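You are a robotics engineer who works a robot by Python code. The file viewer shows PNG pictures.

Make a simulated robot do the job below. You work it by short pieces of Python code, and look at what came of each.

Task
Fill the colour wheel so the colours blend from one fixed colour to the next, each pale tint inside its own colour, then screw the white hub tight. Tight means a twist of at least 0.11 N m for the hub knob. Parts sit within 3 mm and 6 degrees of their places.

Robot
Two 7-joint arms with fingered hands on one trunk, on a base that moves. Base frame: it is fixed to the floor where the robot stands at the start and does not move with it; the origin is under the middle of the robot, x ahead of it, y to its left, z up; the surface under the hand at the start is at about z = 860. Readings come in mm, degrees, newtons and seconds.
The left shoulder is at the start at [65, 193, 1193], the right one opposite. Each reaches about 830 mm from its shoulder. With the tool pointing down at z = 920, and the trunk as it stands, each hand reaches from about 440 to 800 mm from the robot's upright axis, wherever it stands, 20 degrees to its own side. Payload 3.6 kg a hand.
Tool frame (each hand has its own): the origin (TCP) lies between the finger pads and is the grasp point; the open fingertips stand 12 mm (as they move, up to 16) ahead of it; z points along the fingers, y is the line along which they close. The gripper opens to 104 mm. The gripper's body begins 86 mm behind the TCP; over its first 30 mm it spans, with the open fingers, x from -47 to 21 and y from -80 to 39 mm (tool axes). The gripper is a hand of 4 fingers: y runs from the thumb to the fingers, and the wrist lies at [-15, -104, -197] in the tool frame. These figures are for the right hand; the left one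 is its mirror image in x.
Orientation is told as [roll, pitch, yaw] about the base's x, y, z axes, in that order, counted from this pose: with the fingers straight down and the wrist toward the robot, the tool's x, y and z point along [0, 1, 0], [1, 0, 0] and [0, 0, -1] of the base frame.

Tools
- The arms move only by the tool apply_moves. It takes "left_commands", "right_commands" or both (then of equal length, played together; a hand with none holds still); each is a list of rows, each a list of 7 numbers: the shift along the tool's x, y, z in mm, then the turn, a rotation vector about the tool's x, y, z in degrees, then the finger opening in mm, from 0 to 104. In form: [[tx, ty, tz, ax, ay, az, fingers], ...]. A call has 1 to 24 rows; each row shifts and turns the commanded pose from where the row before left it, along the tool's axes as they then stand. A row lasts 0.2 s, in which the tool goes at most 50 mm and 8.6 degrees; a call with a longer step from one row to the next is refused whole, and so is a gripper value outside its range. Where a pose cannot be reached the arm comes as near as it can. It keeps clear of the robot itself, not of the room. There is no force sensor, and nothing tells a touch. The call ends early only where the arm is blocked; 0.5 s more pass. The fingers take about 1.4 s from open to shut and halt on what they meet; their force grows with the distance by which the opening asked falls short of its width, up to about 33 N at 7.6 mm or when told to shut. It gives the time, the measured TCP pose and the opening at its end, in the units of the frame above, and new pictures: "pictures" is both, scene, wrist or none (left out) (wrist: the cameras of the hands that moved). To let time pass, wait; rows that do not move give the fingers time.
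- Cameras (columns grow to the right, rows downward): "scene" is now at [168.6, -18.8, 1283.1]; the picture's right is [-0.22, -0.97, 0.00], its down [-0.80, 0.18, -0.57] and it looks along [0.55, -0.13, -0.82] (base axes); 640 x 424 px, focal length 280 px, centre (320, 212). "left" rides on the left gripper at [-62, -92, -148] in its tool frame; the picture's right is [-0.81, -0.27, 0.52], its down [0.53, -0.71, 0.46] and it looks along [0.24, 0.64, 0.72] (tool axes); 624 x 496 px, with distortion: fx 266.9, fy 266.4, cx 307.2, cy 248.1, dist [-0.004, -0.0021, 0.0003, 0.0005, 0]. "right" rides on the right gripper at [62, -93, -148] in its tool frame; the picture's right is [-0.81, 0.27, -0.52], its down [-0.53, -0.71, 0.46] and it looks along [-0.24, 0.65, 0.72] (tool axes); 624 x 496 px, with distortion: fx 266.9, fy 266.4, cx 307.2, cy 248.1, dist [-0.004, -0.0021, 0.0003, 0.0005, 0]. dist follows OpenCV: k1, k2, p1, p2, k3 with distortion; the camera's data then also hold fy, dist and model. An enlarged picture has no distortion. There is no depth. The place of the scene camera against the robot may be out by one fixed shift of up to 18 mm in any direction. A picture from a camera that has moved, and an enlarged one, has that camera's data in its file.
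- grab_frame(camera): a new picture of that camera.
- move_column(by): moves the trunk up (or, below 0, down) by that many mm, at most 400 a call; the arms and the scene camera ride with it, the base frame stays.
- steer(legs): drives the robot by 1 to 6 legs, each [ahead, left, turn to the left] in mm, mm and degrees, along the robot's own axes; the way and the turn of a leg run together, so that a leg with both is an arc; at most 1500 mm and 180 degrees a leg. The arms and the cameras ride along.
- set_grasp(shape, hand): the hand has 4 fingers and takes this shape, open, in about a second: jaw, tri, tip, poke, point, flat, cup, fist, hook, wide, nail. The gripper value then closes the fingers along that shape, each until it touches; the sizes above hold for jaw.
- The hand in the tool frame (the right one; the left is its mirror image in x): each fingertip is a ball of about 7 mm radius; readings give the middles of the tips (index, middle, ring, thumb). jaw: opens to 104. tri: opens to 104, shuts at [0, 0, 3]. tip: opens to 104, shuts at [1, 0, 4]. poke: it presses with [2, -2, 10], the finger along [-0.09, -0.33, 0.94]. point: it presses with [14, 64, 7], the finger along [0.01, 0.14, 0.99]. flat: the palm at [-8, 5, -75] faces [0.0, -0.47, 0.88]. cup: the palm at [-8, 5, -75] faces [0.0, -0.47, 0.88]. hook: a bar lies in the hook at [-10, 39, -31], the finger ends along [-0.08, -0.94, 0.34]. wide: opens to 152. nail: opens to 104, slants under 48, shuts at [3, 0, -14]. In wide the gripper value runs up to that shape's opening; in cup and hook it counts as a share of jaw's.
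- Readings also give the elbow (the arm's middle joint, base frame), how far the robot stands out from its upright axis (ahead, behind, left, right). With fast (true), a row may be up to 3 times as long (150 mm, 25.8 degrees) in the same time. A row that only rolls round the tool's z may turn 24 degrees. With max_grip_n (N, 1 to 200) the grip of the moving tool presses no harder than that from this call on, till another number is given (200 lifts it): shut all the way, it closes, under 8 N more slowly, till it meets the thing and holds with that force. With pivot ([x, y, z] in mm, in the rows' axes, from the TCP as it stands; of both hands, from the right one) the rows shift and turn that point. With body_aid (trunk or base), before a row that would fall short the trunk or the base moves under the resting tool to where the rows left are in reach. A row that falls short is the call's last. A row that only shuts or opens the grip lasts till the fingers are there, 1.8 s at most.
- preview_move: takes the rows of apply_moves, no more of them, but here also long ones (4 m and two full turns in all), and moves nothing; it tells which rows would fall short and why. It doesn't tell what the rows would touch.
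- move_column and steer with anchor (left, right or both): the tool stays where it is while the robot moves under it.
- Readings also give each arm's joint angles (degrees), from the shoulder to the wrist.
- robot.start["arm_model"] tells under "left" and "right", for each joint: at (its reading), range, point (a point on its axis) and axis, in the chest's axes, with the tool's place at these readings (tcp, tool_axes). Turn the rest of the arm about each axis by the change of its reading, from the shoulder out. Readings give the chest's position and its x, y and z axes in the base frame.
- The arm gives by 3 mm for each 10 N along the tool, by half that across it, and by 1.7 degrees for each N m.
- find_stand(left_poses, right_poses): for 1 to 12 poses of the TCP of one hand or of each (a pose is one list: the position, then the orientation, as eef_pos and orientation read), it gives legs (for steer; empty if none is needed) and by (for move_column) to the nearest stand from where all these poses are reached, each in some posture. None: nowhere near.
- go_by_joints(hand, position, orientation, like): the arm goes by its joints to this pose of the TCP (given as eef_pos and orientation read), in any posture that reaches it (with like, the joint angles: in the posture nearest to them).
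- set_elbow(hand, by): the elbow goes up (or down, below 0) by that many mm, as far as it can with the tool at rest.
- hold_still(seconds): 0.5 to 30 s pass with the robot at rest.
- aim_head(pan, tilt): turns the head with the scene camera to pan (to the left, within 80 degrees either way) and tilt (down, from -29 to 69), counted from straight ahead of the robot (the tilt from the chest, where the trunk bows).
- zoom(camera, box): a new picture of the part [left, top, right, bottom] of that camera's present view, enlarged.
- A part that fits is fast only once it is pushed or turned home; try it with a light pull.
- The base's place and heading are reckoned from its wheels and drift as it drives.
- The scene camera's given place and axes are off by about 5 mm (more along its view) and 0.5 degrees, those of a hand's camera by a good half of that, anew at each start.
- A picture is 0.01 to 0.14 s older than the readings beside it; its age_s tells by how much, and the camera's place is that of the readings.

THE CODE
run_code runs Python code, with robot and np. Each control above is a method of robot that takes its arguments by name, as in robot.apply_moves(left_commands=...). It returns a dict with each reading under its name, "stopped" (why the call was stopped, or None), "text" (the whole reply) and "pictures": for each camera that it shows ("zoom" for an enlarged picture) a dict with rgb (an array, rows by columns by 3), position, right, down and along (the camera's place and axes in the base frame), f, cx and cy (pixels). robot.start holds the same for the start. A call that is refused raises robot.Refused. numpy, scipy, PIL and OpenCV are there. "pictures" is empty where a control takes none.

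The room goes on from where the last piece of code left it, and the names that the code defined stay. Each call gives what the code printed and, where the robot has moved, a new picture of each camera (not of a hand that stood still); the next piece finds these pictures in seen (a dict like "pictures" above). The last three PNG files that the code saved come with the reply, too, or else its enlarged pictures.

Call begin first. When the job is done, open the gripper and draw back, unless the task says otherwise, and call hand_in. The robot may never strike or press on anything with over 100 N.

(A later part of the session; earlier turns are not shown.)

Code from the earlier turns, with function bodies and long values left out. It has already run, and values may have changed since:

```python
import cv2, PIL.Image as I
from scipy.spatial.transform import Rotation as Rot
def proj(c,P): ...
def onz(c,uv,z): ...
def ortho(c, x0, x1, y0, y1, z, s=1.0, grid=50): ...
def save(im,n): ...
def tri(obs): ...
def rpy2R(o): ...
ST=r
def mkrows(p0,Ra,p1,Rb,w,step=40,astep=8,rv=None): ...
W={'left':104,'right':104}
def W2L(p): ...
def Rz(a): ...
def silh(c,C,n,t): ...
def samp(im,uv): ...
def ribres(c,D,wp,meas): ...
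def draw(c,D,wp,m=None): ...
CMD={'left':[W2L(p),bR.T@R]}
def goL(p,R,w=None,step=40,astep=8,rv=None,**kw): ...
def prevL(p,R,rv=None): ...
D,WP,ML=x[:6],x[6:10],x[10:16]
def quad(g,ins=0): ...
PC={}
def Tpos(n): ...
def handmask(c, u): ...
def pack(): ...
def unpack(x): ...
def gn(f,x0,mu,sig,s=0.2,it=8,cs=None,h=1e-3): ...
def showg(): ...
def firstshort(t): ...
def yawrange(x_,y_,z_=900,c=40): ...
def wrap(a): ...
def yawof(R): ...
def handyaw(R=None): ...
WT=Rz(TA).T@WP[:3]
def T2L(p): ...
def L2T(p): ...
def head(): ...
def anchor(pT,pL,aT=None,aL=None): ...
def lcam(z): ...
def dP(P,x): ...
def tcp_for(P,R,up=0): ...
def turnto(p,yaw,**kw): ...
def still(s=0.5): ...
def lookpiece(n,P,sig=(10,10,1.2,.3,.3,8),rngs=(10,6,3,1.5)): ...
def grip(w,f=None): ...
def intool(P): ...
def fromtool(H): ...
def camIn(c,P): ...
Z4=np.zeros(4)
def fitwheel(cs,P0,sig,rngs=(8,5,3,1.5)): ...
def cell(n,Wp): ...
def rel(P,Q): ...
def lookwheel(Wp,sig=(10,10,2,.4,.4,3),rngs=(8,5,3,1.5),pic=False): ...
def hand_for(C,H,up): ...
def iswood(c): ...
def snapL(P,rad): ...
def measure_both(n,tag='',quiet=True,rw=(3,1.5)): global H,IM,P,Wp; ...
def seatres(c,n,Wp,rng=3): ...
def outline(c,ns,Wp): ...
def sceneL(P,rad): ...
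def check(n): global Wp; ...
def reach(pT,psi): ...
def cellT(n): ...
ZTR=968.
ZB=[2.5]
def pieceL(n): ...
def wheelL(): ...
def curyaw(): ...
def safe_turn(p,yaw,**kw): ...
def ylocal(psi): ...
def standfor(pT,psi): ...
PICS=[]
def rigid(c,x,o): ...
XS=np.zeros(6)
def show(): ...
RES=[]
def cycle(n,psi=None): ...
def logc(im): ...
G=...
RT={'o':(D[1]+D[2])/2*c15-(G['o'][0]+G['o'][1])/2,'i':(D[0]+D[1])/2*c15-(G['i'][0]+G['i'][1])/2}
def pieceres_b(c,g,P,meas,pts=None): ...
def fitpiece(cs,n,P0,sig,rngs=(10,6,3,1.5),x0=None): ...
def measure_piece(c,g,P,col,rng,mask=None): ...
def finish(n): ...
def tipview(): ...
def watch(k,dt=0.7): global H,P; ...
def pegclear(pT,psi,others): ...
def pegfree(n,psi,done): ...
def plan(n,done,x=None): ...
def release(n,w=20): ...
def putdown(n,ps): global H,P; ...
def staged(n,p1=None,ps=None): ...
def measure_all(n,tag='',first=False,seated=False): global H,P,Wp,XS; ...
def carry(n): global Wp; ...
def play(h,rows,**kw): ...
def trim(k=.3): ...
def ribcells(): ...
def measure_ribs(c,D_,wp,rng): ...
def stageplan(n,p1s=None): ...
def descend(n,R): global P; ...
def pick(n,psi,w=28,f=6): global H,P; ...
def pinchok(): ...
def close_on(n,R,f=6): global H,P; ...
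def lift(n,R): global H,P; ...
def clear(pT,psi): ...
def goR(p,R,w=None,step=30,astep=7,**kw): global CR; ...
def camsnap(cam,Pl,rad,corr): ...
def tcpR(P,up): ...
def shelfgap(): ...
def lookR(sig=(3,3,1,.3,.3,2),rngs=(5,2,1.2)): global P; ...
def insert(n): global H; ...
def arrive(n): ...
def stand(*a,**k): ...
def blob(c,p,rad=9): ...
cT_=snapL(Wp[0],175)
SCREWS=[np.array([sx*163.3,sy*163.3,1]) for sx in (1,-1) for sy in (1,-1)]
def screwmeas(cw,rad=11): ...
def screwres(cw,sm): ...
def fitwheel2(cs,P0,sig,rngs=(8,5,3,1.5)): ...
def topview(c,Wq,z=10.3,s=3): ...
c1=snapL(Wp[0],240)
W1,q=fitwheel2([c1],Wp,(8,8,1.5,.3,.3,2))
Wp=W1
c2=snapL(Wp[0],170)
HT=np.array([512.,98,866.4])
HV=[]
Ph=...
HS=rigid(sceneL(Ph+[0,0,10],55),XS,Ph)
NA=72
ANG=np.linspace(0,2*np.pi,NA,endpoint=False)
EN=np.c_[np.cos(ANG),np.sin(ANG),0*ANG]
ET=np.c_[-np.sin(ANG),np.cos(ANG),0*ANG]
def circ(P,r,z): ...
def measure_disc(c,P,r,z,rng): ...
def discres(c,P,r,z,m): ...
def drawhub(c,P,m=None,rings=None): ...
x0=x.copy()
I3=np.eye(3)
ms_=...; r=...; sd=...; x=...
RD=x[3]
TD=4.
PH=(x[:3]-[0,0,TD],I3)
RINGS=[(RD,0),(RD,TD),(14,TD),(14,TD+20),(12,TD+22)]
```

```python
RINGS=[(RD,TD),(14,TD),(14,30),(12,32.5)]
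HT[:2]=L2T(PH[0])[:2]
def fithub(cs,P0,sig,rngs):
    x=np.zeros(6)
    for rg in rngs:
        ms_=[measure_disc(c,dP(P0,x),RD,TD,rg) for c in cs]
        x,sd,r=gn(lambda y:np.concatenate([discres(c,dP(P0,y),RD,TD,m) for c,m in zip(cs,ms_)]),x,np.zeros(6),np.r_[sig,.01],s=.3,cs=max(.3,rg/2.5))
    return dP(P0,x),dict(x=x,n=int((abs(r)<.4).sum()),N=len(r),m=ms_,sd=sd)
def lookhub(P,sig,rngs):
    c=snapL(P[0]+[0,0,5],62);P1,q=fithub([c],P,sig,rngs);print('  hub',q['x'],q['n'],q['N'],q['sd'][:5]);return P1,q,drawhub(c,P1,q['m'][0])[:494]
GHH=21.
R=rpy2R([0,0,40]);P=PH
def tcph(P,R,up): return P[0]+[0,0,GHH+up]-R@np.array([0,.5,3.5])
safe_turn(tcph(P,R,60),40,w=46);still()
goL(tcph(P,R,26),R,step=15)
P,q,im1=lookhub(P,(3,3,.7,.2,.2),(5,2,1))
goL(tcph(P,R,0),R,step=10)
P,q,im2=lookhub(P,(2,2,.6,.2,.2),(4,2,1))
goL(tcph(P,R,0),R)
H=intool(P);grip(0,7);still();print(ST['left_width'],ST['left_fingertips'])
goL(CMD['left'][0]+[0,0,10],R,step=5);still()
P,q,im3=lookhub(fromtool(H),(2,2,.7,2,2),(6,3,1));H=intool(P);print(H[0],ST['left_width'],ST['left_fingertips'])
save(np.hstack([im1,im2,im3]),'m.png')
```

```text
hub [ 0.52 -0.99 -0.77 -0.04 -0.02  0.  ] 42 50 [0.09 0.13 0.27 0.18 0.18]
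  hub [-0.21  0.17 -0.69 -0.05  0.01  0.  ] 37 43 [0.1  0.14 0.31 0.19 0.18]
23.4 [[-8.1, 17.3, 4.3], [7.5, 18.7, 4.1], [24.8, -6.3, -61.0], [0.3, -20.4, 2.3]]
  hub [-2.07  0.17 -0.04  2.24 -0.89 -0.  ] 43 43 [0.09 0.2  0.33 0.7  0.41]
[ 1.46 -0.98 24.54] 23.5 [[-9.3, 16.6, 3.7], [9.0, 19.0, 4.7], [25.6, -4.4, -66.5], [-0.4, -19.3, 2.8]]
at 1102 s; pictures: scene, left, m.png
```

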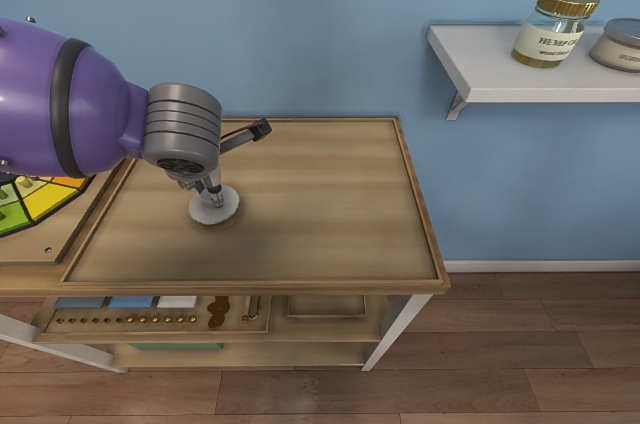

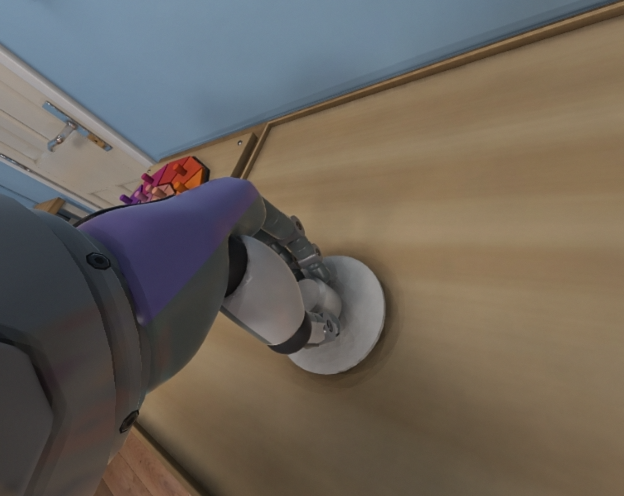

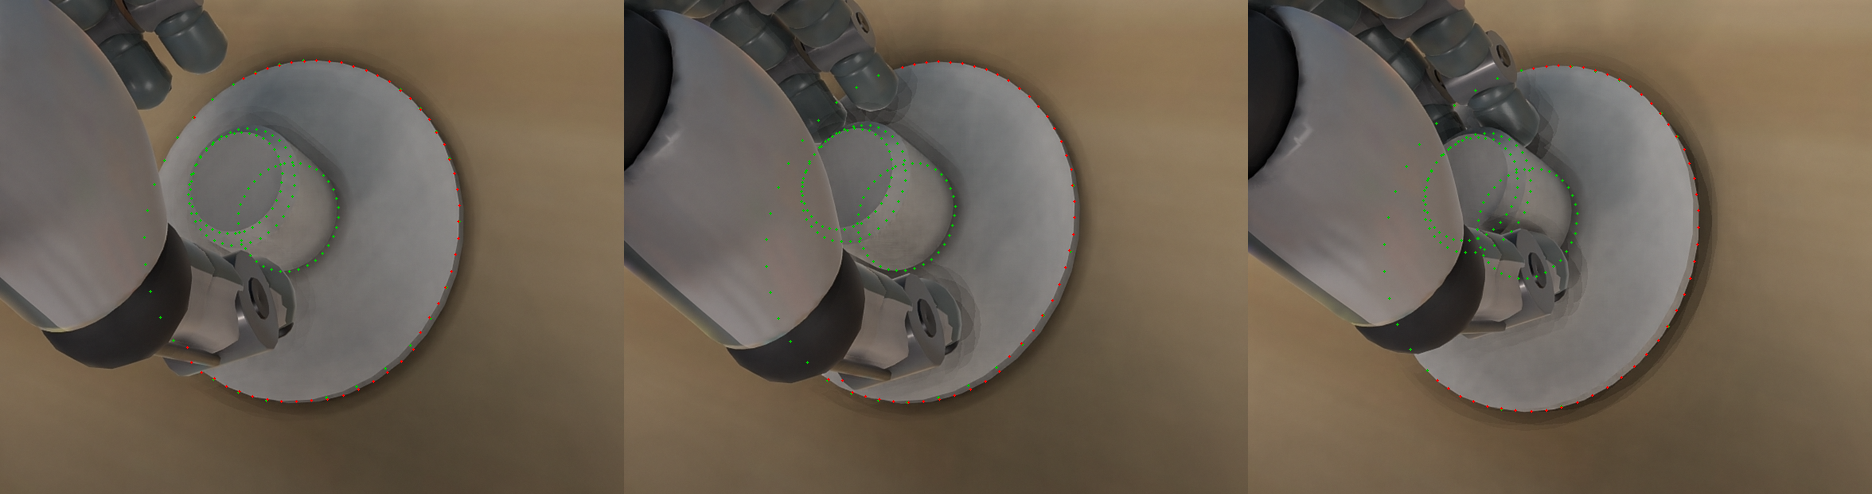

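```python
def measure_hub(tag='',first=False,held=True,Pg=None):
    global Wp,H,P,XS
    P0=fromtool(H) if held else Pg;W0=Wp
    hw=snapL(W0[0],200);hp=snapL(P0[0]+[0,0,5],60);sw=sceneL(W0[0],215);sp=sceneL(P0[0]+[0,0,5],62)
    o=W0[0];x=np.r_[np.zeros(12),XS];mu=x.copy();E0=(np.zeros(0,int),np.zeros((0,2)))
    if first:
        Ws,q=fitwheel2([rigid(sw,XS,o)],W0,(12,12,2,.3,.3,2),(14,10,6,3));x[:6]=q['x'];mu[:2]=x[:2];mu[5]=x[5]
    sig=np.r_[(5,5,1.5,.25,.25,1.) if first else (1.5,1.5,1.5,.2,.2,.6),1.5,1.5,1.5,1.5,1.5,.01,(5,5,3,.3,.3,.5) if first else (1.5,1.5,1.5,.2,.2,.3)]
    for rw,rg in (((9,0),(5,0),(2.5,4),(1.5,2),(1.3,1)) if first else ((4,0),(2,4),(1.3,2),(1.3,1))):
        Wx,Px=dP(W0,x[:6]),dP(P0,x[6:12]);a,b=rigid(sw,x[12:],o),rigid(sp,x[12:],o)
        i,M=measure_ribs(camIn(hw,Wx),D,Z4,rw);k=~handmask(hw,M) if len(i) else np.zeros(0,bool);m1=(i[k],M[k])
        m2=measure_ribs(camIn(a,Wx),D,Z4,min(rw,4));s1=screwmeas(camIn(hw,Wx),8+rw);s2=screwmeas(camIn(a,Wx),8+min(rw,4))
        m3,m4=(measure_disc(hp,Px,RD,TD,rg),measure_disc(b,Px,RD,TD,rg)) if rg else (E0,E0)
        def f(y,sep=False):
            Wx,Px=dP(W0,y[:6]),dP(P0,y[6:12]);ch,cs_=camIn(hw,Wx),camIn(rigid(sw,y[12:],o),Wx)
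            r=[ribres(ch,D,Z4,m1),ribres(cs_,D,Z4,m2),discres(hp,Px,RD,TD,m3),discres(rigid(sp,y[12:],o),Px,RD,TD,m4),screwres(ch,s1),screwres(cs_,s2)]
            return r if sep else np.concatenate(r)
        x,sd,r=gn(f,x,mu,sig,s=.3,cs=max(.3,(rg*.7 or rw)/3),it=5)
    cnt=[(int((abs(r)<.45).sum()),len(r)) for r in f(x,True)]
    Wp,P,XS=dP(W0,x[:6]),dP(P0,x[6:12]),x[12:]
    ax=Wp[1].T@P[1][:,2];e=np.r_[(P[0]-Wp[0])@Wp[1],np.degrees([-ax[1],ax[0]])]
    Hn=intool(P)
    print(f'  {tag} hub',e.round(2),cnt,'H',Hn[0].round(1),'W',x[[0,1,2,5]].round(2))
    b=rigid(sp,XS,o)
    PICS[:]=[cv2.resize(i_,(500,400)) for i_ in (draw(camIn(hw,Wp),D,Z4,m1),drawhub(hp,P,m3),drawhub(b,P,m4))]
    if held:H=Hn
    global LASTV;LASTV=(hp,b,hw)
    return e,cnt
def hub_pose(up,yaw,dxy=(0,0)):
    """tool pose that holds the hub level over the stud, underside 'up' above the board"""
    R=rpy2R([0,0,yaw]);a=R@H[1][:,2];z=Wp[1][:,2];v=np.cross(a,z)
    R=Rot.from_rotvec(v/np.linalg.norm(v)*np.arcsin(np.linalg.norm(v))).as_matrix()@R
    return Wp[0]+Wp[1]@[dxy[0],dxy[1],up]-R@H[0],R
p0=CMD['left'][0];goL([p0[0],p0[1],ZTR+5],CMD['left'][1],step=20)
safe_turn([505,200,ZTR+5],40)
print(stand(83,309))
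safe_turn([505,200,ZTR+5],120)
Wp=wheelL();p,R=hub_pose(50,120);goL(p,R,step=20);still()
e,cnt=measure_hub('high',first=True);show();print(ST['left_joint angles'],L2T(W2L(ST['left_elbow'])))
```

```text
(array([ 85., 305.]), np.float64(-1.9))
  high hub [-3.29  5.84 50.16 -0.19 -2.95] [(6, 6), (42, 42), (36, 44), (53, 62), (0, 0), (6, 6)] H [ 2.  -1.5 26.5] W [ 2.7  -6.46 -2.12 -0.68]
[130.1, 29.9, -119.5, 88.7, -81.6, 102.8, -6.6] [ 438.81  618.32 1248.  ]
at 1113 s; pictures: scene, right, left, m.png
```

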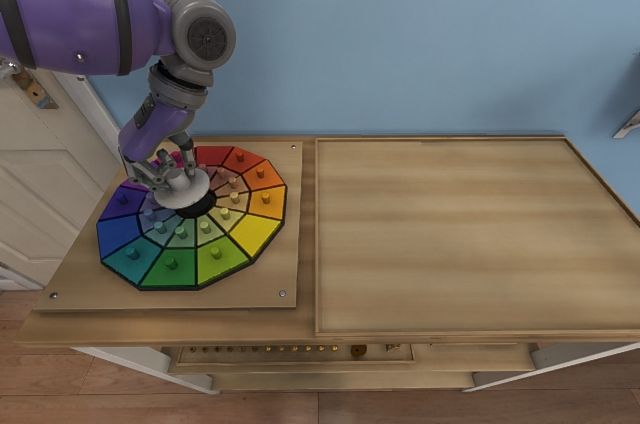

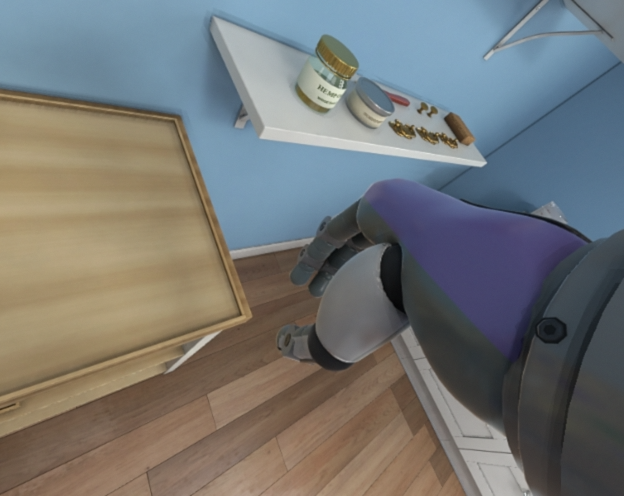

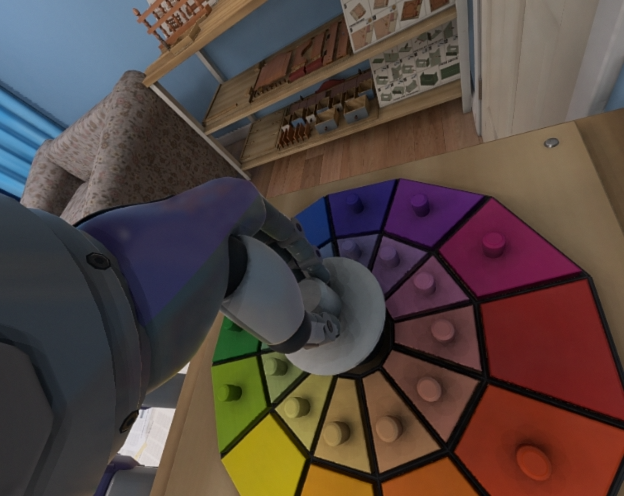

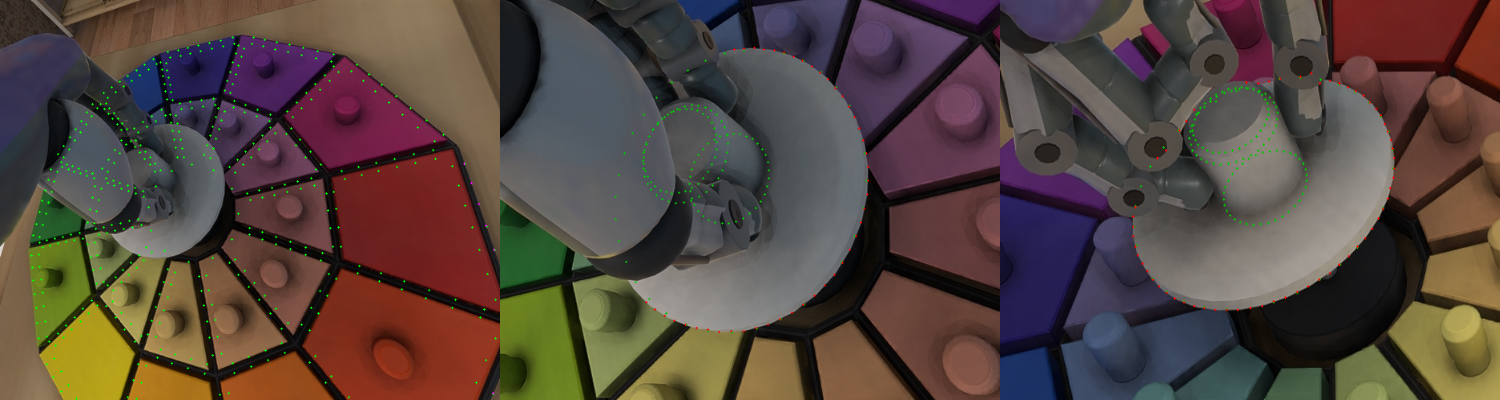

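```python
TP=[];TN=[];TT=[]
for kind in 'io':
    q=quad(G[kind],0.3)
    for k in range(12):
        Rk=Rz(30*k)
        for i in range(4):
            a,b=q[i],q[(i+1)%4];L_=np.linalg.norm(b-a);e=(b-a)/L_
            for s in (np.linspace(5,L_-5,5) if L_>20 else [L_/2]):
                TP.append(Rk@np.r_[a+e*s+[RT[kind],0],0]);TN.append(Rk@[e[1],-e[0],0]);TT.append(Rk@np.r_[e,0])
TP,TN,TT=map(np.array,(TP,TN,TT));ZTOP=10.5
def measure_tops(cw,rng,hubP=None):
    C=(TP+[0,0,ZTOP])[:,None];u,N,sc,j=silh(cw,C,TN,TT);Hh,Wd=cw['rgb'].shape[:2];im=cw['rgb'].astype(np.float32)
    ok=(u[:,0]>8)&(u[:,0]<Wd-8)&(u[:,1]>8)&(u[:,1]<Hh-8);u=np.clip(u,-2000,2000);ok[ok]&=~handmask(cw,u[ok])
    s=np.linspace(-1,1,61);L=np.clip(rng*sc,2,40)+2
    pr=samp(im,u[:,None]+N[:,None]*(s[None]*L[:,None])[...,None]);LU=pr.max(2)+6;LC=logc(pr)
    idx=[];M=[]
    for i in np.where(ok)[0]:
        if np.linalg.norm(LC[i,0])<.2:continue
        d=max(1,int(round(1.5/(L[i]/30))));g=np.log(LU[i,:-2*d]/LU[i,2*d:])*(np.linalg.norm(LC[i,:-2*d]-LC[i,0],axis=1)<.25)*(LU[i,:-2*d]>.75*LU[i,0])
        if g.max()<.3:continue
        k=np.argmax(g>.3);k+=g[k:k+2*d].argmax();seg=-LU[i,k:k+2*d+1];mid=(seg[0]+seg[-1])/2;m=max(1,np.argmax(seg>=mid))
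        x=k+m-1+(mid-seg[m-1])/(seg[m]-seg[m-1]+1e-9);idx.append(i);M.append(u[i]+N[i]*(x/30-1)*L[i])
    return np.array(idx,int),np.array(M).reshape(-1,2)
def topres(cw,m):
    if len(m[0])==0:return np.zeros(0)
    i=m[0];u,N,sc,j=silh(cw,(TP[i]+[0,0,ZTOP])[:,None],TN[i],TT[i]);return ((u-m[1])*N).sum(1)/np.maximum(sc,.5)
for c_,W_ in ((c2,W1),(cT_,W1),(LASTV[2],Wp)):
    x=np.zeros(7)
    for rg in (3,2,1.5):
        m=measure_tops(camIn(c_,dP(W_,x)),rg)
        x,sd,r=gn(lambda y:topres(camIn(c_,dP(W_,y)),m)-y[6],x,np.zeros(7),[3,3,3,.2,.2,1,1],s=.6,cs=.8)
    print(x,sd,len(r),np.std(r),np.median(abs(r)))
```

```text
[-0.11 -0.33  1.19  0.29  0.02 -0.02 -0.16] [0.07 0.05 0.19 0.1  0.11 0.03 0.03] 406 0.414331266434114 0.28439651847911984
[-0.24 -1.16 -0.56  0.14  0.32 -0.01 -0.17] [0.07 0.06 0.26 0.11 0.13 0.03 0.04] 295 0.413715646220511 0.3071955209481285
[-0.62 -0.37  2.07 -0.1  -0.27  0.18 -0.17] [0.07 0.06 0.14 0.09 0.1  0.04 0.04] 271 0.3914117319873937 0.2898535537574306
at 1113 s; pictures: none, as the robot has not moved
```

```python
ZTOP=11.4
def measure_hub(tag='',held=True,Pg=None,wide=False):
    global Wp,H,P,XS,LASTV
    P0=fromtool(H) if held else Pg;W0=Wp
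    hw=snapL(W0[0],165);hp=snapL(P0[0]+[0,0,5],60);sw=sceneL(W0[0],215);sp=sceneL(P0[0]+[0,0,5],62)
    o=W0[0];x=np.r_[np.zeros(12),XS];mu=x.copy();E0=(np.zeros(0,int),np.zeros((0,2)))
    sig=np.r_[2,2,2,.25,.25,.8,1.5,1.5,2,1.5,1.5,.01,2,2,2,.2,.2,.3]
    for rw,rg in ((4,0),(2.5,6 if wide else 4),(1.5,2),(1.3,1)):
        Wx,Px=dP(W0,x[:6]),dP(P0,x[6:12]);a,b=rigid(sw,x[12:],o),rigid(sp,x[12:],o)
        i,M=measure_ribs(camIn(hw,Wx),D,Z4,rw);k=~handmask(hw,M) if len(i) else np.zeros(0,bool);m1=(i[k],M[k])
        m2=measure_ribs(camIn(a,Wx),D,Z4,rw);s2=screwmeas(camIn(a,Wx),8+rw);t1=measure_tops(camIn(hw,Wx),max(1.5,min(rw,3)))
        k=np.linalg.norm(TP[t1[0]],axis=1)>58;t1=(t1[0][k],t1[1][k])
        m3,m4=(measure_disc(hp,Px,RD,TD,rg),measure_disc(b,Px,RD,TD,rg)) if rg else (E0,E0)
        def f(y,sep=False):
            Wx,Px=dP(W0,y[:6]),dP(P0,y[6:12]);ch,cs_=camIn(hw,Wx),camIn(rigid(sw,y[12:],o),Wx)
            r=[ribres(ch,D,Z4,m1),ribres(cs_,D,Z4,m2),discres(hp,Px,RD,TD,m3),discres(rigid(sp,y[12:],o),Px,RD,TD,m4),(topres(ch,t1)+.17)*.5,screwres(cs_,s2)]
            return r if sep else np.concatenate(r)
        x,sd,r=gn(f,x,mu,sig,s=.3,cs=max(.3,(rg*.7 or rw)/3),it=5)
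    cnt=[int((abs(r)<.45).sum()) for r in f(x,True)]
    Wp,P,XS=dP(W0,x[:6]),dP(P0,x[6:12]),x[12:]
    ax=Wp[1].T@P[1][:,2];e=np.r_[(P[0]-Wp[0])@Wp[1],np.degrees([-ax[1],ax[0]])]
    Hn=intool(P)
    print(f'  {tag} hub',e.round(2),cnt,'H',Hn[0].round(1),'W',x[[0,1,2,5]].round(2))
    b=rigid(sp,XS,o)
    PICS[:]=[cv2.resize(i_,(500,400)) for i_ in (hw['rgb'],drawhub(hp,P,m3),drawhub(b,P,m4))]
    if held:H=Hn
    LASTV=(hp,b,hw)
    return e,cnt
e,cnt=measure_hub('high')
anchor(WT,Wp[0],0,yawof(Wp[1]))
for up in (36,28,27):
    p,R=hub_pose(up,120);goL(p,R,step=8,astep=3);still()
    e,cnt=measure_hub(f'up{up}')
show()
```

```text
high hub [-2.59  6.21 49.   -0.27 -2.72] [7, 42, 38, 45, 228, 4] H [ 2.  -1.5 26.3] W [-0.59 -0.36  1.31  0.16]
  up36 hub [-0.3  -0.22 36.1  -0.32  0.09] [5, 43, 37, 41, 228, 4] H [ 2.  -1.4 26.8] W [ 0.34  0.42 -0.62  0.  ]
  up28 hub [-0.16  0.66 28.25  0.44 -0.77] [3, 43, 36, 43, 224, 5] H [ 1.7 -1.3 26.4] W [ 0.3  -0.41  0.22 -0.02]
  up27 hub [ 0.69  0.32 26.15 -0.08 -0.26] [3, 42, 37, 37, 224, 5] H [ 1.7 -1.3 26.4] W [-0.64 -0.37  0.82  0.01]
at 1116 s; pictures: scene, left, m.png
```

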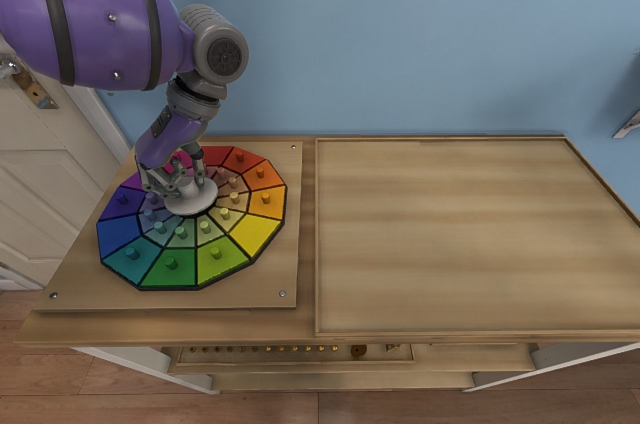

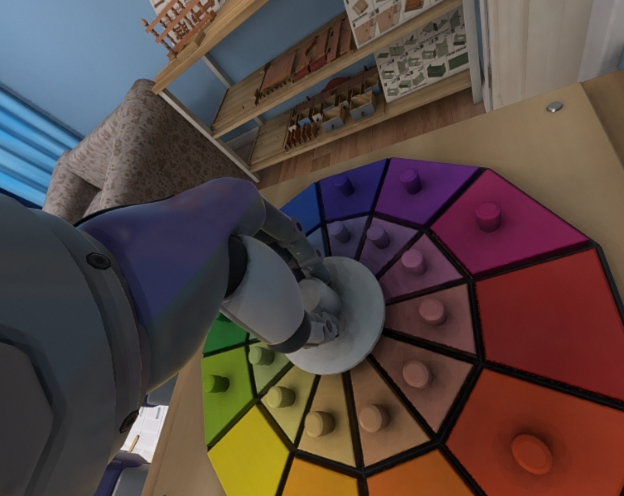

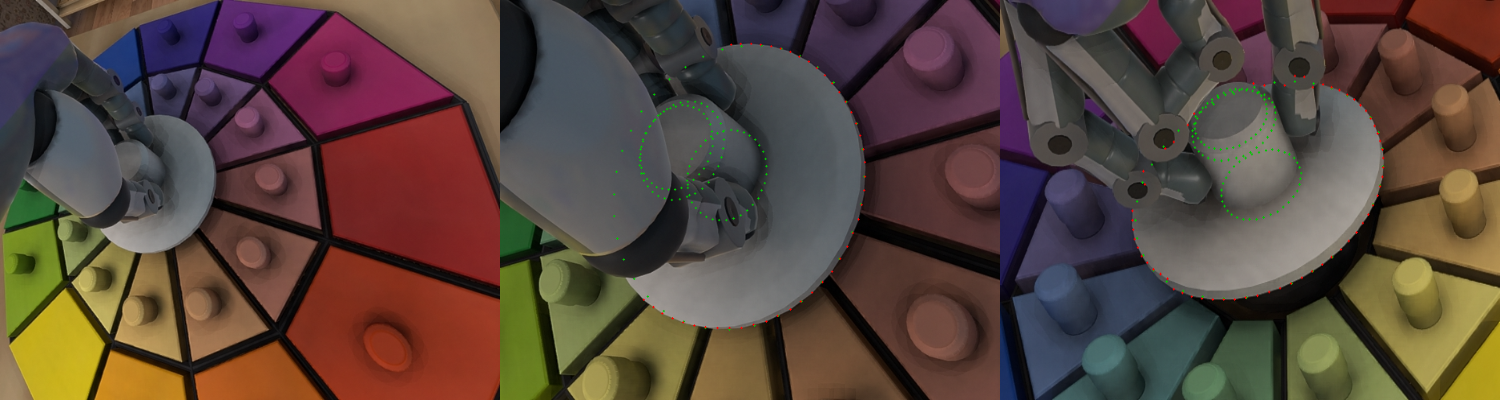

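```python
zc0=CMD['left'][0][2];zh0=e[2];LOG=[]
for k in range(9):
    p,R=hub_pose(e[2],120);p[2]=CMD['left'][0][2]-1.7
    goL(p,R,step=2,astep=2)
    e,cnt=measure_hub(f'step{k}')
    lag=e[2]-(zh0+CMD['left'][0][2]-zc0);print('      lag',round(lag,2),'reading',RES[-1][2].round(1))
    if lag>2.0:break
show()
```

```text
step0 hub [ 0.02 -0.03 25.26 -0.5   1.06] [2, 42, 36, 37, 222, 5] H [ 1.9 -1.1 26.6] W [-0.25  0.12 -1.02 -0.04]
      lag 0.81 reading 0.2
  step1 hub [-0.15 -0.48 22.91  0.39 -0.84] [2, 42, 34, 44, 221, 4] H [ 1.8 -1.3 26.2] W [ 0.42  0.38  1.03 -0.02]
      lag 0.17 reading 1.0
  step2 hub [ 0.78 -0.47 22.2   1.14 -0.1 ] [2, 42, 30, 41, 217, 5] H [ 1.4 -1.4 25.9] W [-0.47  0.44 -0.64  0.02]
      lag 1.16 reading 0.8
  step3 hub [-0.04 -0.06 20.45  0.02 -0.26] [2, 42, 35, 41, 220, 6] H [ 1.5 -1.4 25.9] W [-0.06 -0.03  0.13  0.02]
      lag 1.1 reading 1.2
  step4 hub [ 0.02  0.44 19.82 -0.75 -0.34] [2, 42, 36, 39, 222, 5] H [ 1.3 -1.7 26.1] W [ 0.24 -0.56 -1.28 -0.  ]
      lag 2.18 reading 2.1
at 1119 s; pictures: scene, left, m.png
```

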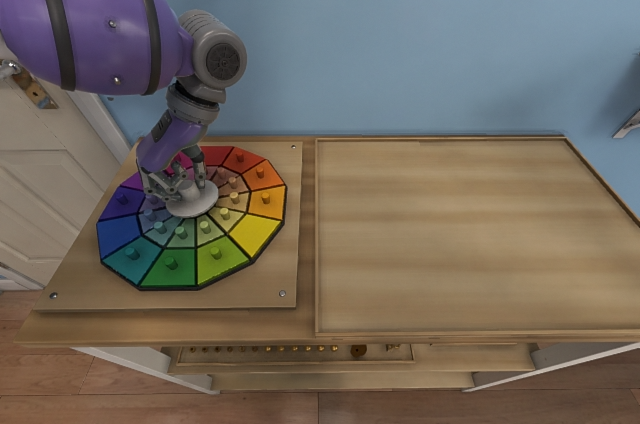

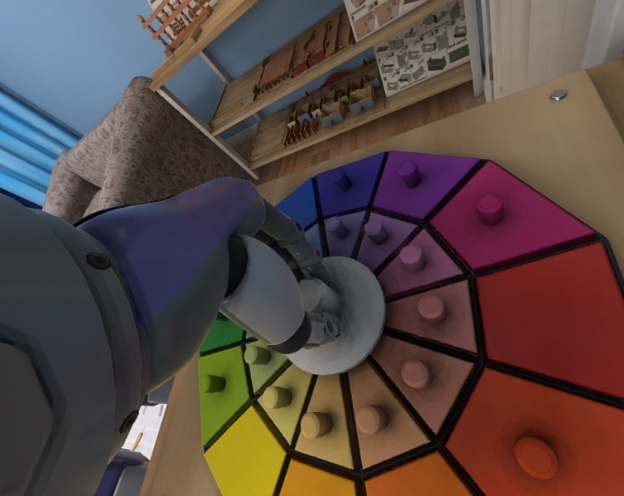

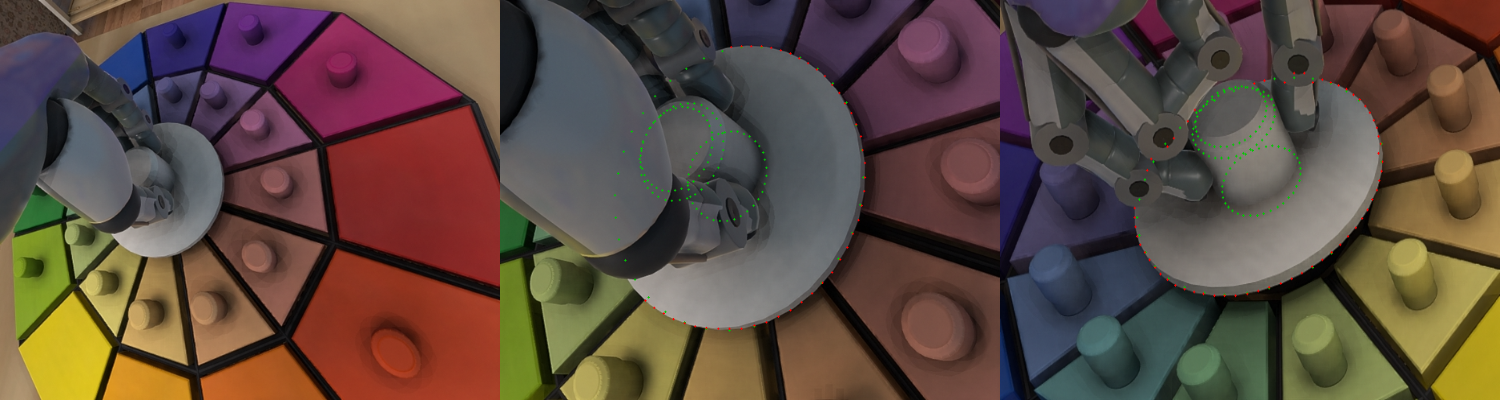

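```python
for k in range(3):
    p,R=CMD['left'];goL(p-[0,0,1.2],R)
    e,cnt=measure_hub(f'step{k}')
    lag=e[2]-(zh0+CMD['left'][0][2]-zc0);print('      lag',round(lag,2),'reading',RES[-1][2].round(1))
    if lag>3:break
show()
```

```text
step0 hub [-0.17  0.23 19.   -0.73 -0.09] [2, 42, 29, 41, 217, 4] H [ 1.7 -1.7 25.5] W [-0.05  0.07  0.16 -0.03]
      lag 2.55 reading 1.4
  step1 hub [ 0.01  0.4  17.14 -0.14 -0.02] [1, 42, 31, 36, 218, 3] H [ 1.5 -1.5 25.7] W [-0.11  0.01  0.45  0.01]
      lag 1.9 reading 1.2
  step2 hub [-0.17  0.27 16.57 -0.1  -0.2 ] [1, 42, 26, 37, 219, 5] H [ 1.7 -1.5 25.3] W [ 0.06  0.05 -0.21 -0.  ]
      lag 2.53 reading 0.9
at 1120 s; pictures: scene, left, m.png
```

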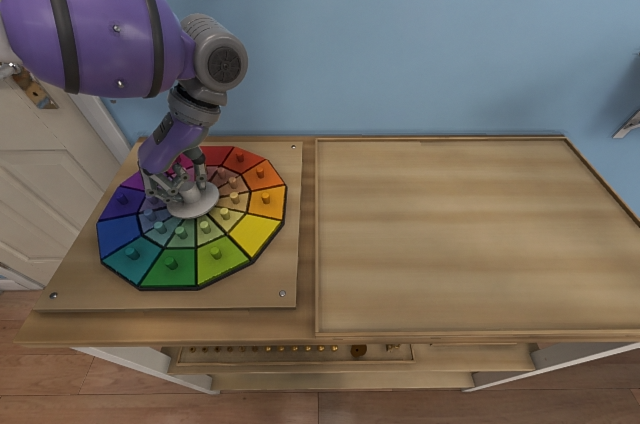

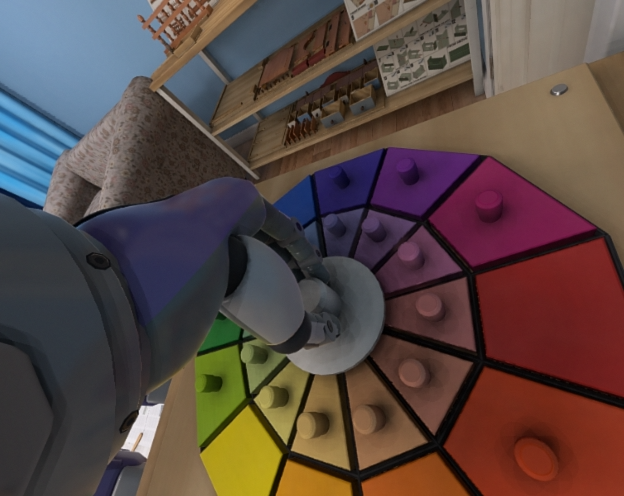

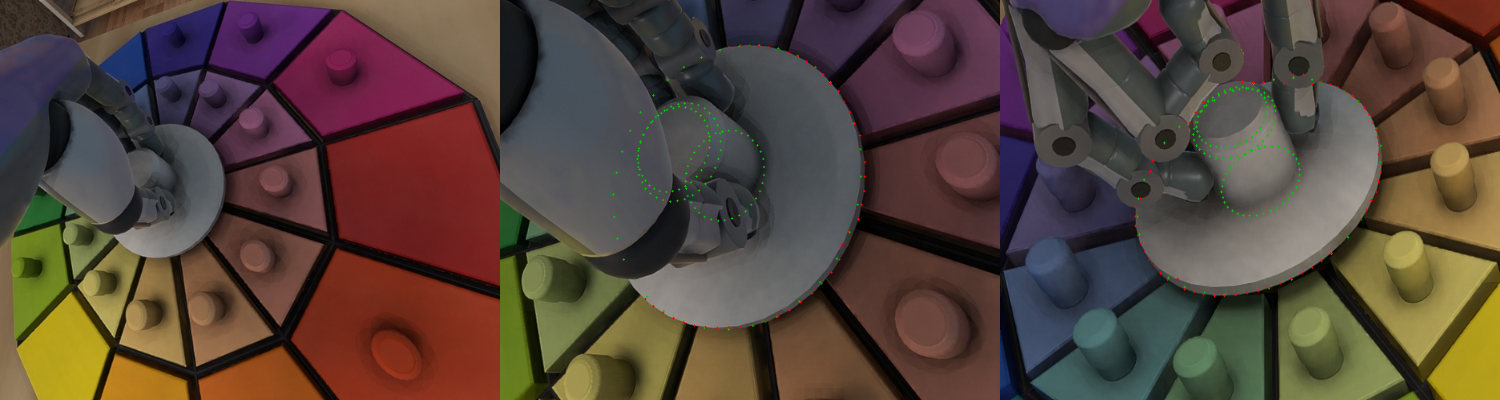

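```python
for k in range(5):
    p,R=CMD['left'];goL(p-[0,0,1.2],R)
    e,cnt=measure_hub(f'step{k}')
    lag=e[2]-(zh0+CMD['left'][0][2]-zc0);print('      lag',round(lag,2),'reading',RES[-1][2].round(1))
    if lag>4:break
show()
```

```text
step0 hub [ 0.15 -0.   16.26  0.04 -0.08] [1, 42, 30, 51, 219, 5] H [ 1.2 -1.2 23.9] W [0.04 0.82 0.48 0.01]
      lag 3.42 reading 2.4
  step1 hub [ 0.12  0.02 16.18  0.09 -0.13] [1, 42, 31, 52, 220, 5] H [ 1.4 -1.3 23.9] W [-0.13 -0.16 -1.06 -0.01]
      lag 4.54 reading 3.2
at 1121 s; pictures: scene, m.png
```

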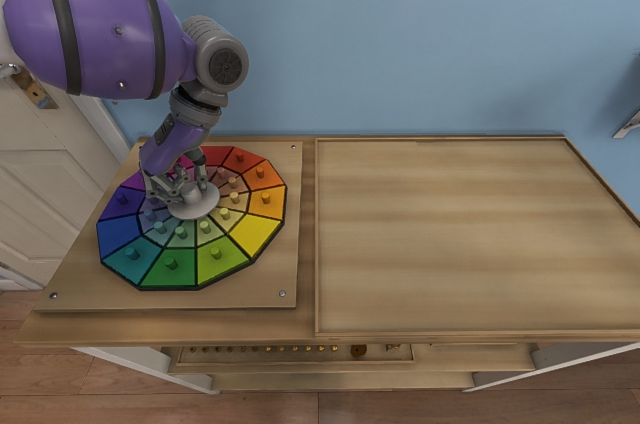

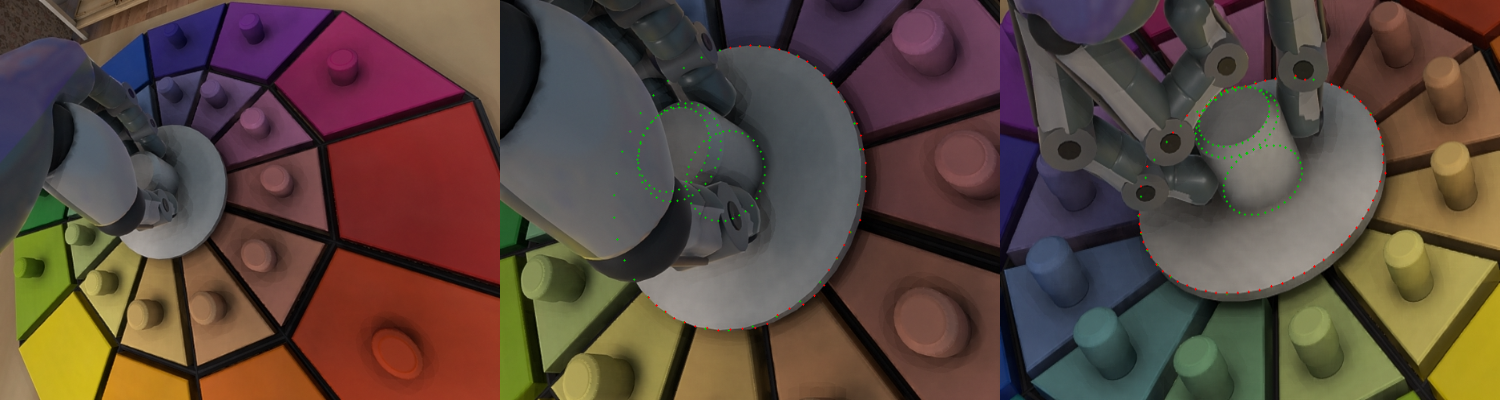

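```python
def twist(ang,dz=0,astep=6,centre=None,shift=(0,0)):
    """turn the hand about the vertical through the hub; ang<0 is clockwise from above"""
    p,R=CMD['left'];o=(Wp[0] if centre is None else centre).copy();N=int(np.ceil(abs(ang)/astep));rows=[];pa,Ra=p,R
    for i in range(1,N+1):
        Q=Rz(ang*i/N);pb=o+Q@(p-o)+np.r_[shift,dz]*i/N;Rb=Q@R
        rows+=mkrows(pa,Ra,pb,Rb,W['left'],50,8.5);pa,Ra=pb,Rb
    t=robot.preview_move(left_commands=rows[:24])['text']
    if not t.startswith('every'):raise RuntimeError(t[:300])
    return play('left',rows)
def hub_now(tag):
    return measure_hub(tag,held=False,Pg=(Wp[0]+Wp[1]@[0,0,e[2]],Wp[1]))
goL(CMD['left'][0]+[0,0,.7],CMD['left'][1]);TURN=0
for a in (-30,-40,-40,-35):
    twist(a,dz=a/360*1.5);TURN-=a
    e,cnt=hub_now(f'turn{TURN}');print('      reading',RES[-1].round(1),ST['left_fingertips'][:2],ST['left_fingertips'][3],round(curyaw()))
show()
```

```text
turn30 hub [ 0.1   0.11 14.34  2.39 -2.01] [8, 42, 30, 44, 218, 5] H [ 1.3 -1.4 25.5] W [ 0.11 -0.3   0.76  0.02]
      reading [ 3.  -3.   1.  -0.4 -0.3 -0.4] [[-7.7, 15.7, 2.9], [9.0, 18.4, 2.4]] [-1.3, -21.2, 3.2] 90
  turn70 hub [ 0.11  0.06 14.5   1.86 -2.66] [4, 42, 31, 53, 214, 5] H [ 2.  -2.4 24.7] W [-1.26 -0.38  0.56 -0.02]
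      reading [ 0.7 -1.8  1.3 -0.1 -0.4 -0.2] [[-8.7, 15.1, 4.1], [8.8, 17.0, 3.1]] [-0.5, -22.4, 3.0] 50
  turn110 hub [ 0.27  0.1  15.68  0.03 -0.02] [6, 42, 39, 59, 213, 5] H [ 1.9 -2.4 23.9] W [-0.06 -0.4  -0.53 -0.13]
      reading [-0.3 -4.5  1.4 -0.2 -0.6 -0.6] [[-7.8, 15.0, 3.7], [8.7, 17.5, 2.6]] [0.3, -22.8, 3.1] 10
  turn145 hub [ 0.08 -0.03 15.77  0.06 -0.12] [7, 42, 38, 51, 216, 5] H [ 2.2 -2.5 23.4] W [ 0.24  0.26  0.28 -0.46]
      reading [-1.8 -3.1  0.4 -0.1 -0.1 -0.3] [[-7.8, 15.0, 3.7], [8.7, 17.5, 2.6]] [0.3, -22.8, 3.1] -25
at 1128 s; pictures: scene, left, m.png
```

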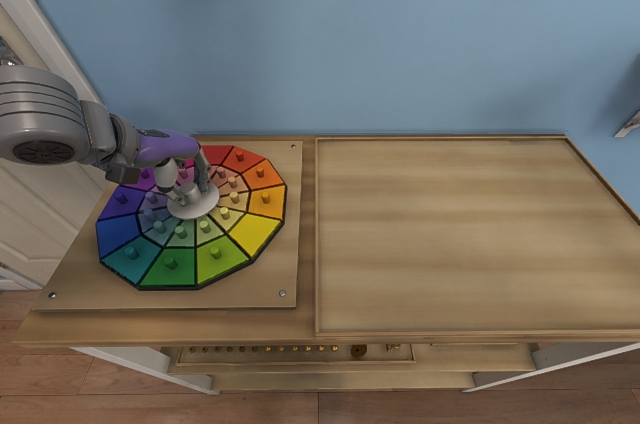

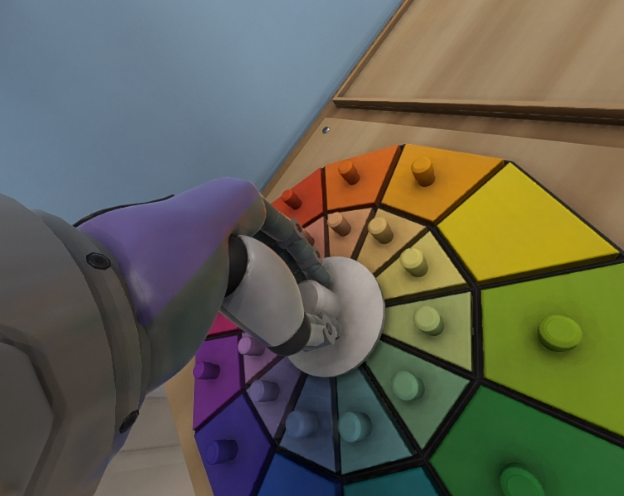

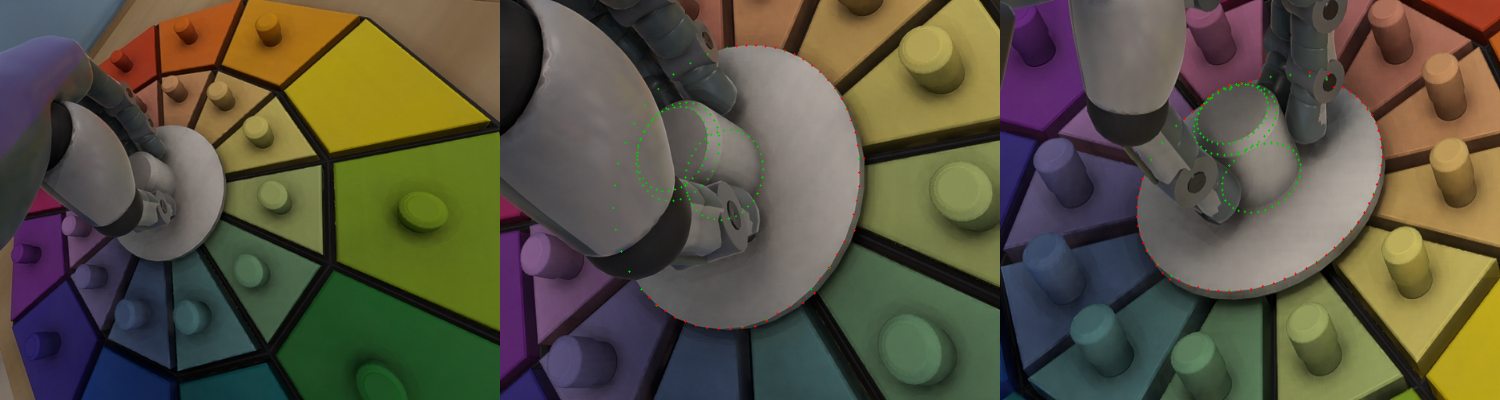

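```python
print(TURN, curyaw(), CMD['left'], W, Wp, P, e)
print(ST.keys())
```

```text
145 -24.95657119800787 [array([498.26, 209.23, 911.55]), array([[ 0.42,  0.91,  0.  ],
       [ 0.91, -0.42,  0.05],
       [ 0.05, -0.02, -1.  ]])] {'left': 0, 'right': 28} (array([496.92, 213.5 , 872.59]), array([[ 1.  , -0.01,  0.  ],
       [ 0.01,  1.  , -0.  ],
       [-0.  ,  0.  ,  1.  ]])) (array([497.05, 213.45, 888.36]), array([[ 1.  , -0.02,  0.  ],
       [ 0.02,  1.  , -0.  ],
       [-0.  ,  0.  ,  1.  ]])) [ 0.08 -0.03 15.77  0.06 -0.12]
dict_keys(['stopped', 'text', 'clock', 'left_eef_pos', 'left_orientation', 'left_width', 'left_shape', 'left_fingertips', 'left_joint angles', 'left_elbow', 'right_eef_pos', 'right_orientation', 'right_width', 'right_shape', 'right_fingertips', 'right_joint angles', 'right_elbow', "left joints allow a turn about the tool's z of", 'trunk travel left (down, up)', 'robot x, y, heading', 'stands out', 'chest position', 'chest axes', 'head pan, tilt', 'pictures'])
at 1128 s; pictures: none, as the robot has not moved
```

```python
e,cnt=hub_now('now');show()
print(ST['text'])
```

```text
now hub [ 0.21 -0.01 15.62  0.06 -0.11] [7, 42, 40, 52, 217, 5] H [ 2.3 -2.4 23.5] W [-0.02 -0.01  0.01 -0.01]
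clock: 1128.4
left_eef_pos: [774.4, 158.1, 912.0]
left_orientation: [2.6, 0.8, -56.1]
left_width: 22.3
left_shape: tri
left_fingertips: [[-7.8, 15.0, 3.7], [8.7, 17.5, 2.6], [25.6, -4.4, -66.5], [0.3, -22.8, 3.1]]
left_joint angles: [131.7, 61.7, -125.1, 118.1, -123.5, 40.3, -133.0]
left_elbow: [673.1, 509.2, 1222.2]
right_eef_pos: [195.5, -322.3, 1131.4]
right_orientation: [0.3, 0.0, -76.4]
right_width: 27.2
right_shape: tri
right_fingertips: [[7.4, 22.1, 4.4], [-8.1, 21.1, 3.7], [-24.9, -7.2, -56.8], [0.0, -21.4, 3.3]]
right_joint angles: [140.2, 120.1, -71.2, 132.1, -103.6, 104.9, -133.0]
right_elbow: [-55.3, -142.9, 1147.5]
left joints allow a turn about the tool's z of: [10.0, -330.0]
trunk travel left (down, up): [-426.0, 110.0]
robot x, y, heading: [242.4, 235.3, -30.8]
stands out: [556.0, 260.0, 531.0, 558.0]
chest position: [281.9, 211.9, 1202.4]
chest axes: [[0.7715, -0.4602, -0.4392], [0.5122, 0.8588, -0.0001], [0.3773, -0.2249, 0.8984]]
head pan, tilt: [0.0, 51.9]
at 1128 s; pictures: m.png
```

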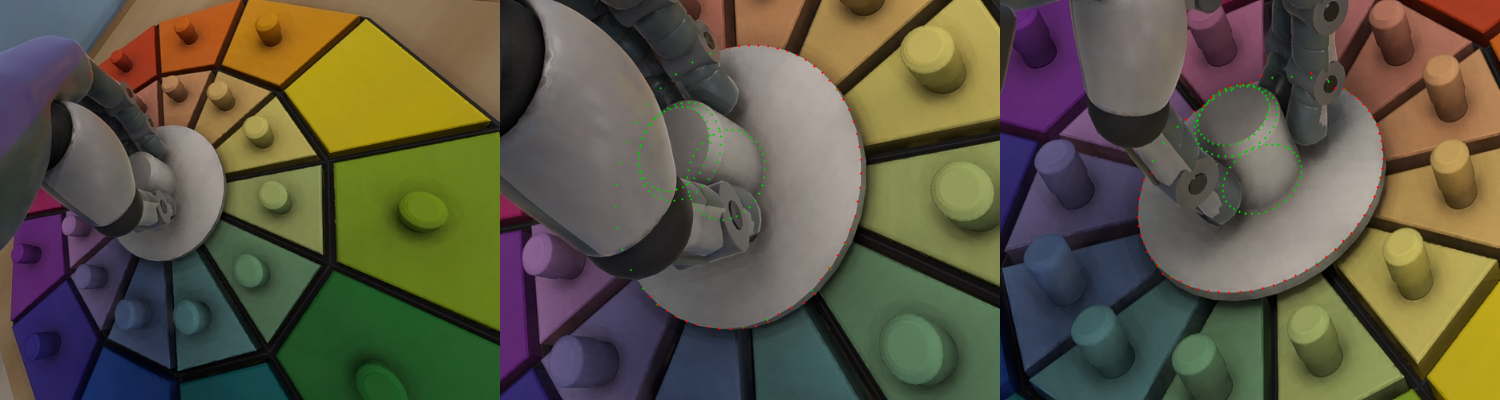

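```python
grip(45)
R=rpy2R([0,0,curyaw()]);goL(tcph(P,R,1),R)
e,cnt=hub_now('released')
twist(80);twist(80)
print(curyaw(),ST["left joints allow a turn about the tool's z of"],ST['left_elbow'],RES[-1].round(2))
e,cnt=hub_now('wound back');show()
for a in (15,30,45,60):
    p,R=CMD['left'];o=Wp[0];Q=Rz(a)
    print(a,prevL(o+Q@(p-o),Q@R)[:150])
```

```text
released hub [ 0.17  0.07 15.74  0.15 -0.16] [3, 42, 38, 51, 213, 5] H [-0.9 -1.3 25.5] W [-2.05 -0.18 -0.16  0.58]
135.0434288019917 [160.0, -170.0] [705.7, 315.5, 1212.7] [ 3.64 -2.28  1.08  0.21 -0.07 -0.64]
  wound back hub [ 0.41  0.12 15.31  0.04  0.01] [5, 42, 30, 44, 213, 7] H [-3.1 -2.  25.9] W [1.27 0.9  0.06 0.3 ]
15 every row is in reach
left fingertips at the last pose, as now bent (base frame): [[770.0, 191.0, 911.0], [755.0, 183.0, 912.0], [757.0, 144.0, 971.0]
30 every row is in reach
left fingertips at the last pose, as now bent (base frame): [[762.0, 188.0, 911.0], [750.0, 176.0, 912.0], [762.0, 139.0, 971.0]
45 every row is in reach
left fingertips at the last pose, as now bent (base frame): [[756.0, 183.0, 911.0], [747.0, 168.0, 912.0], [769.0, 135.0, 971.0]
60 every row is in reach
left fingertips at the last pose, as now bent (base frame): [[751.0, 176.0, 911.0], [747.0, 160.0, 912.0], [776.0, 134.0, 971.0]
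at 1137 s; pictures: scene, left, m.png
```

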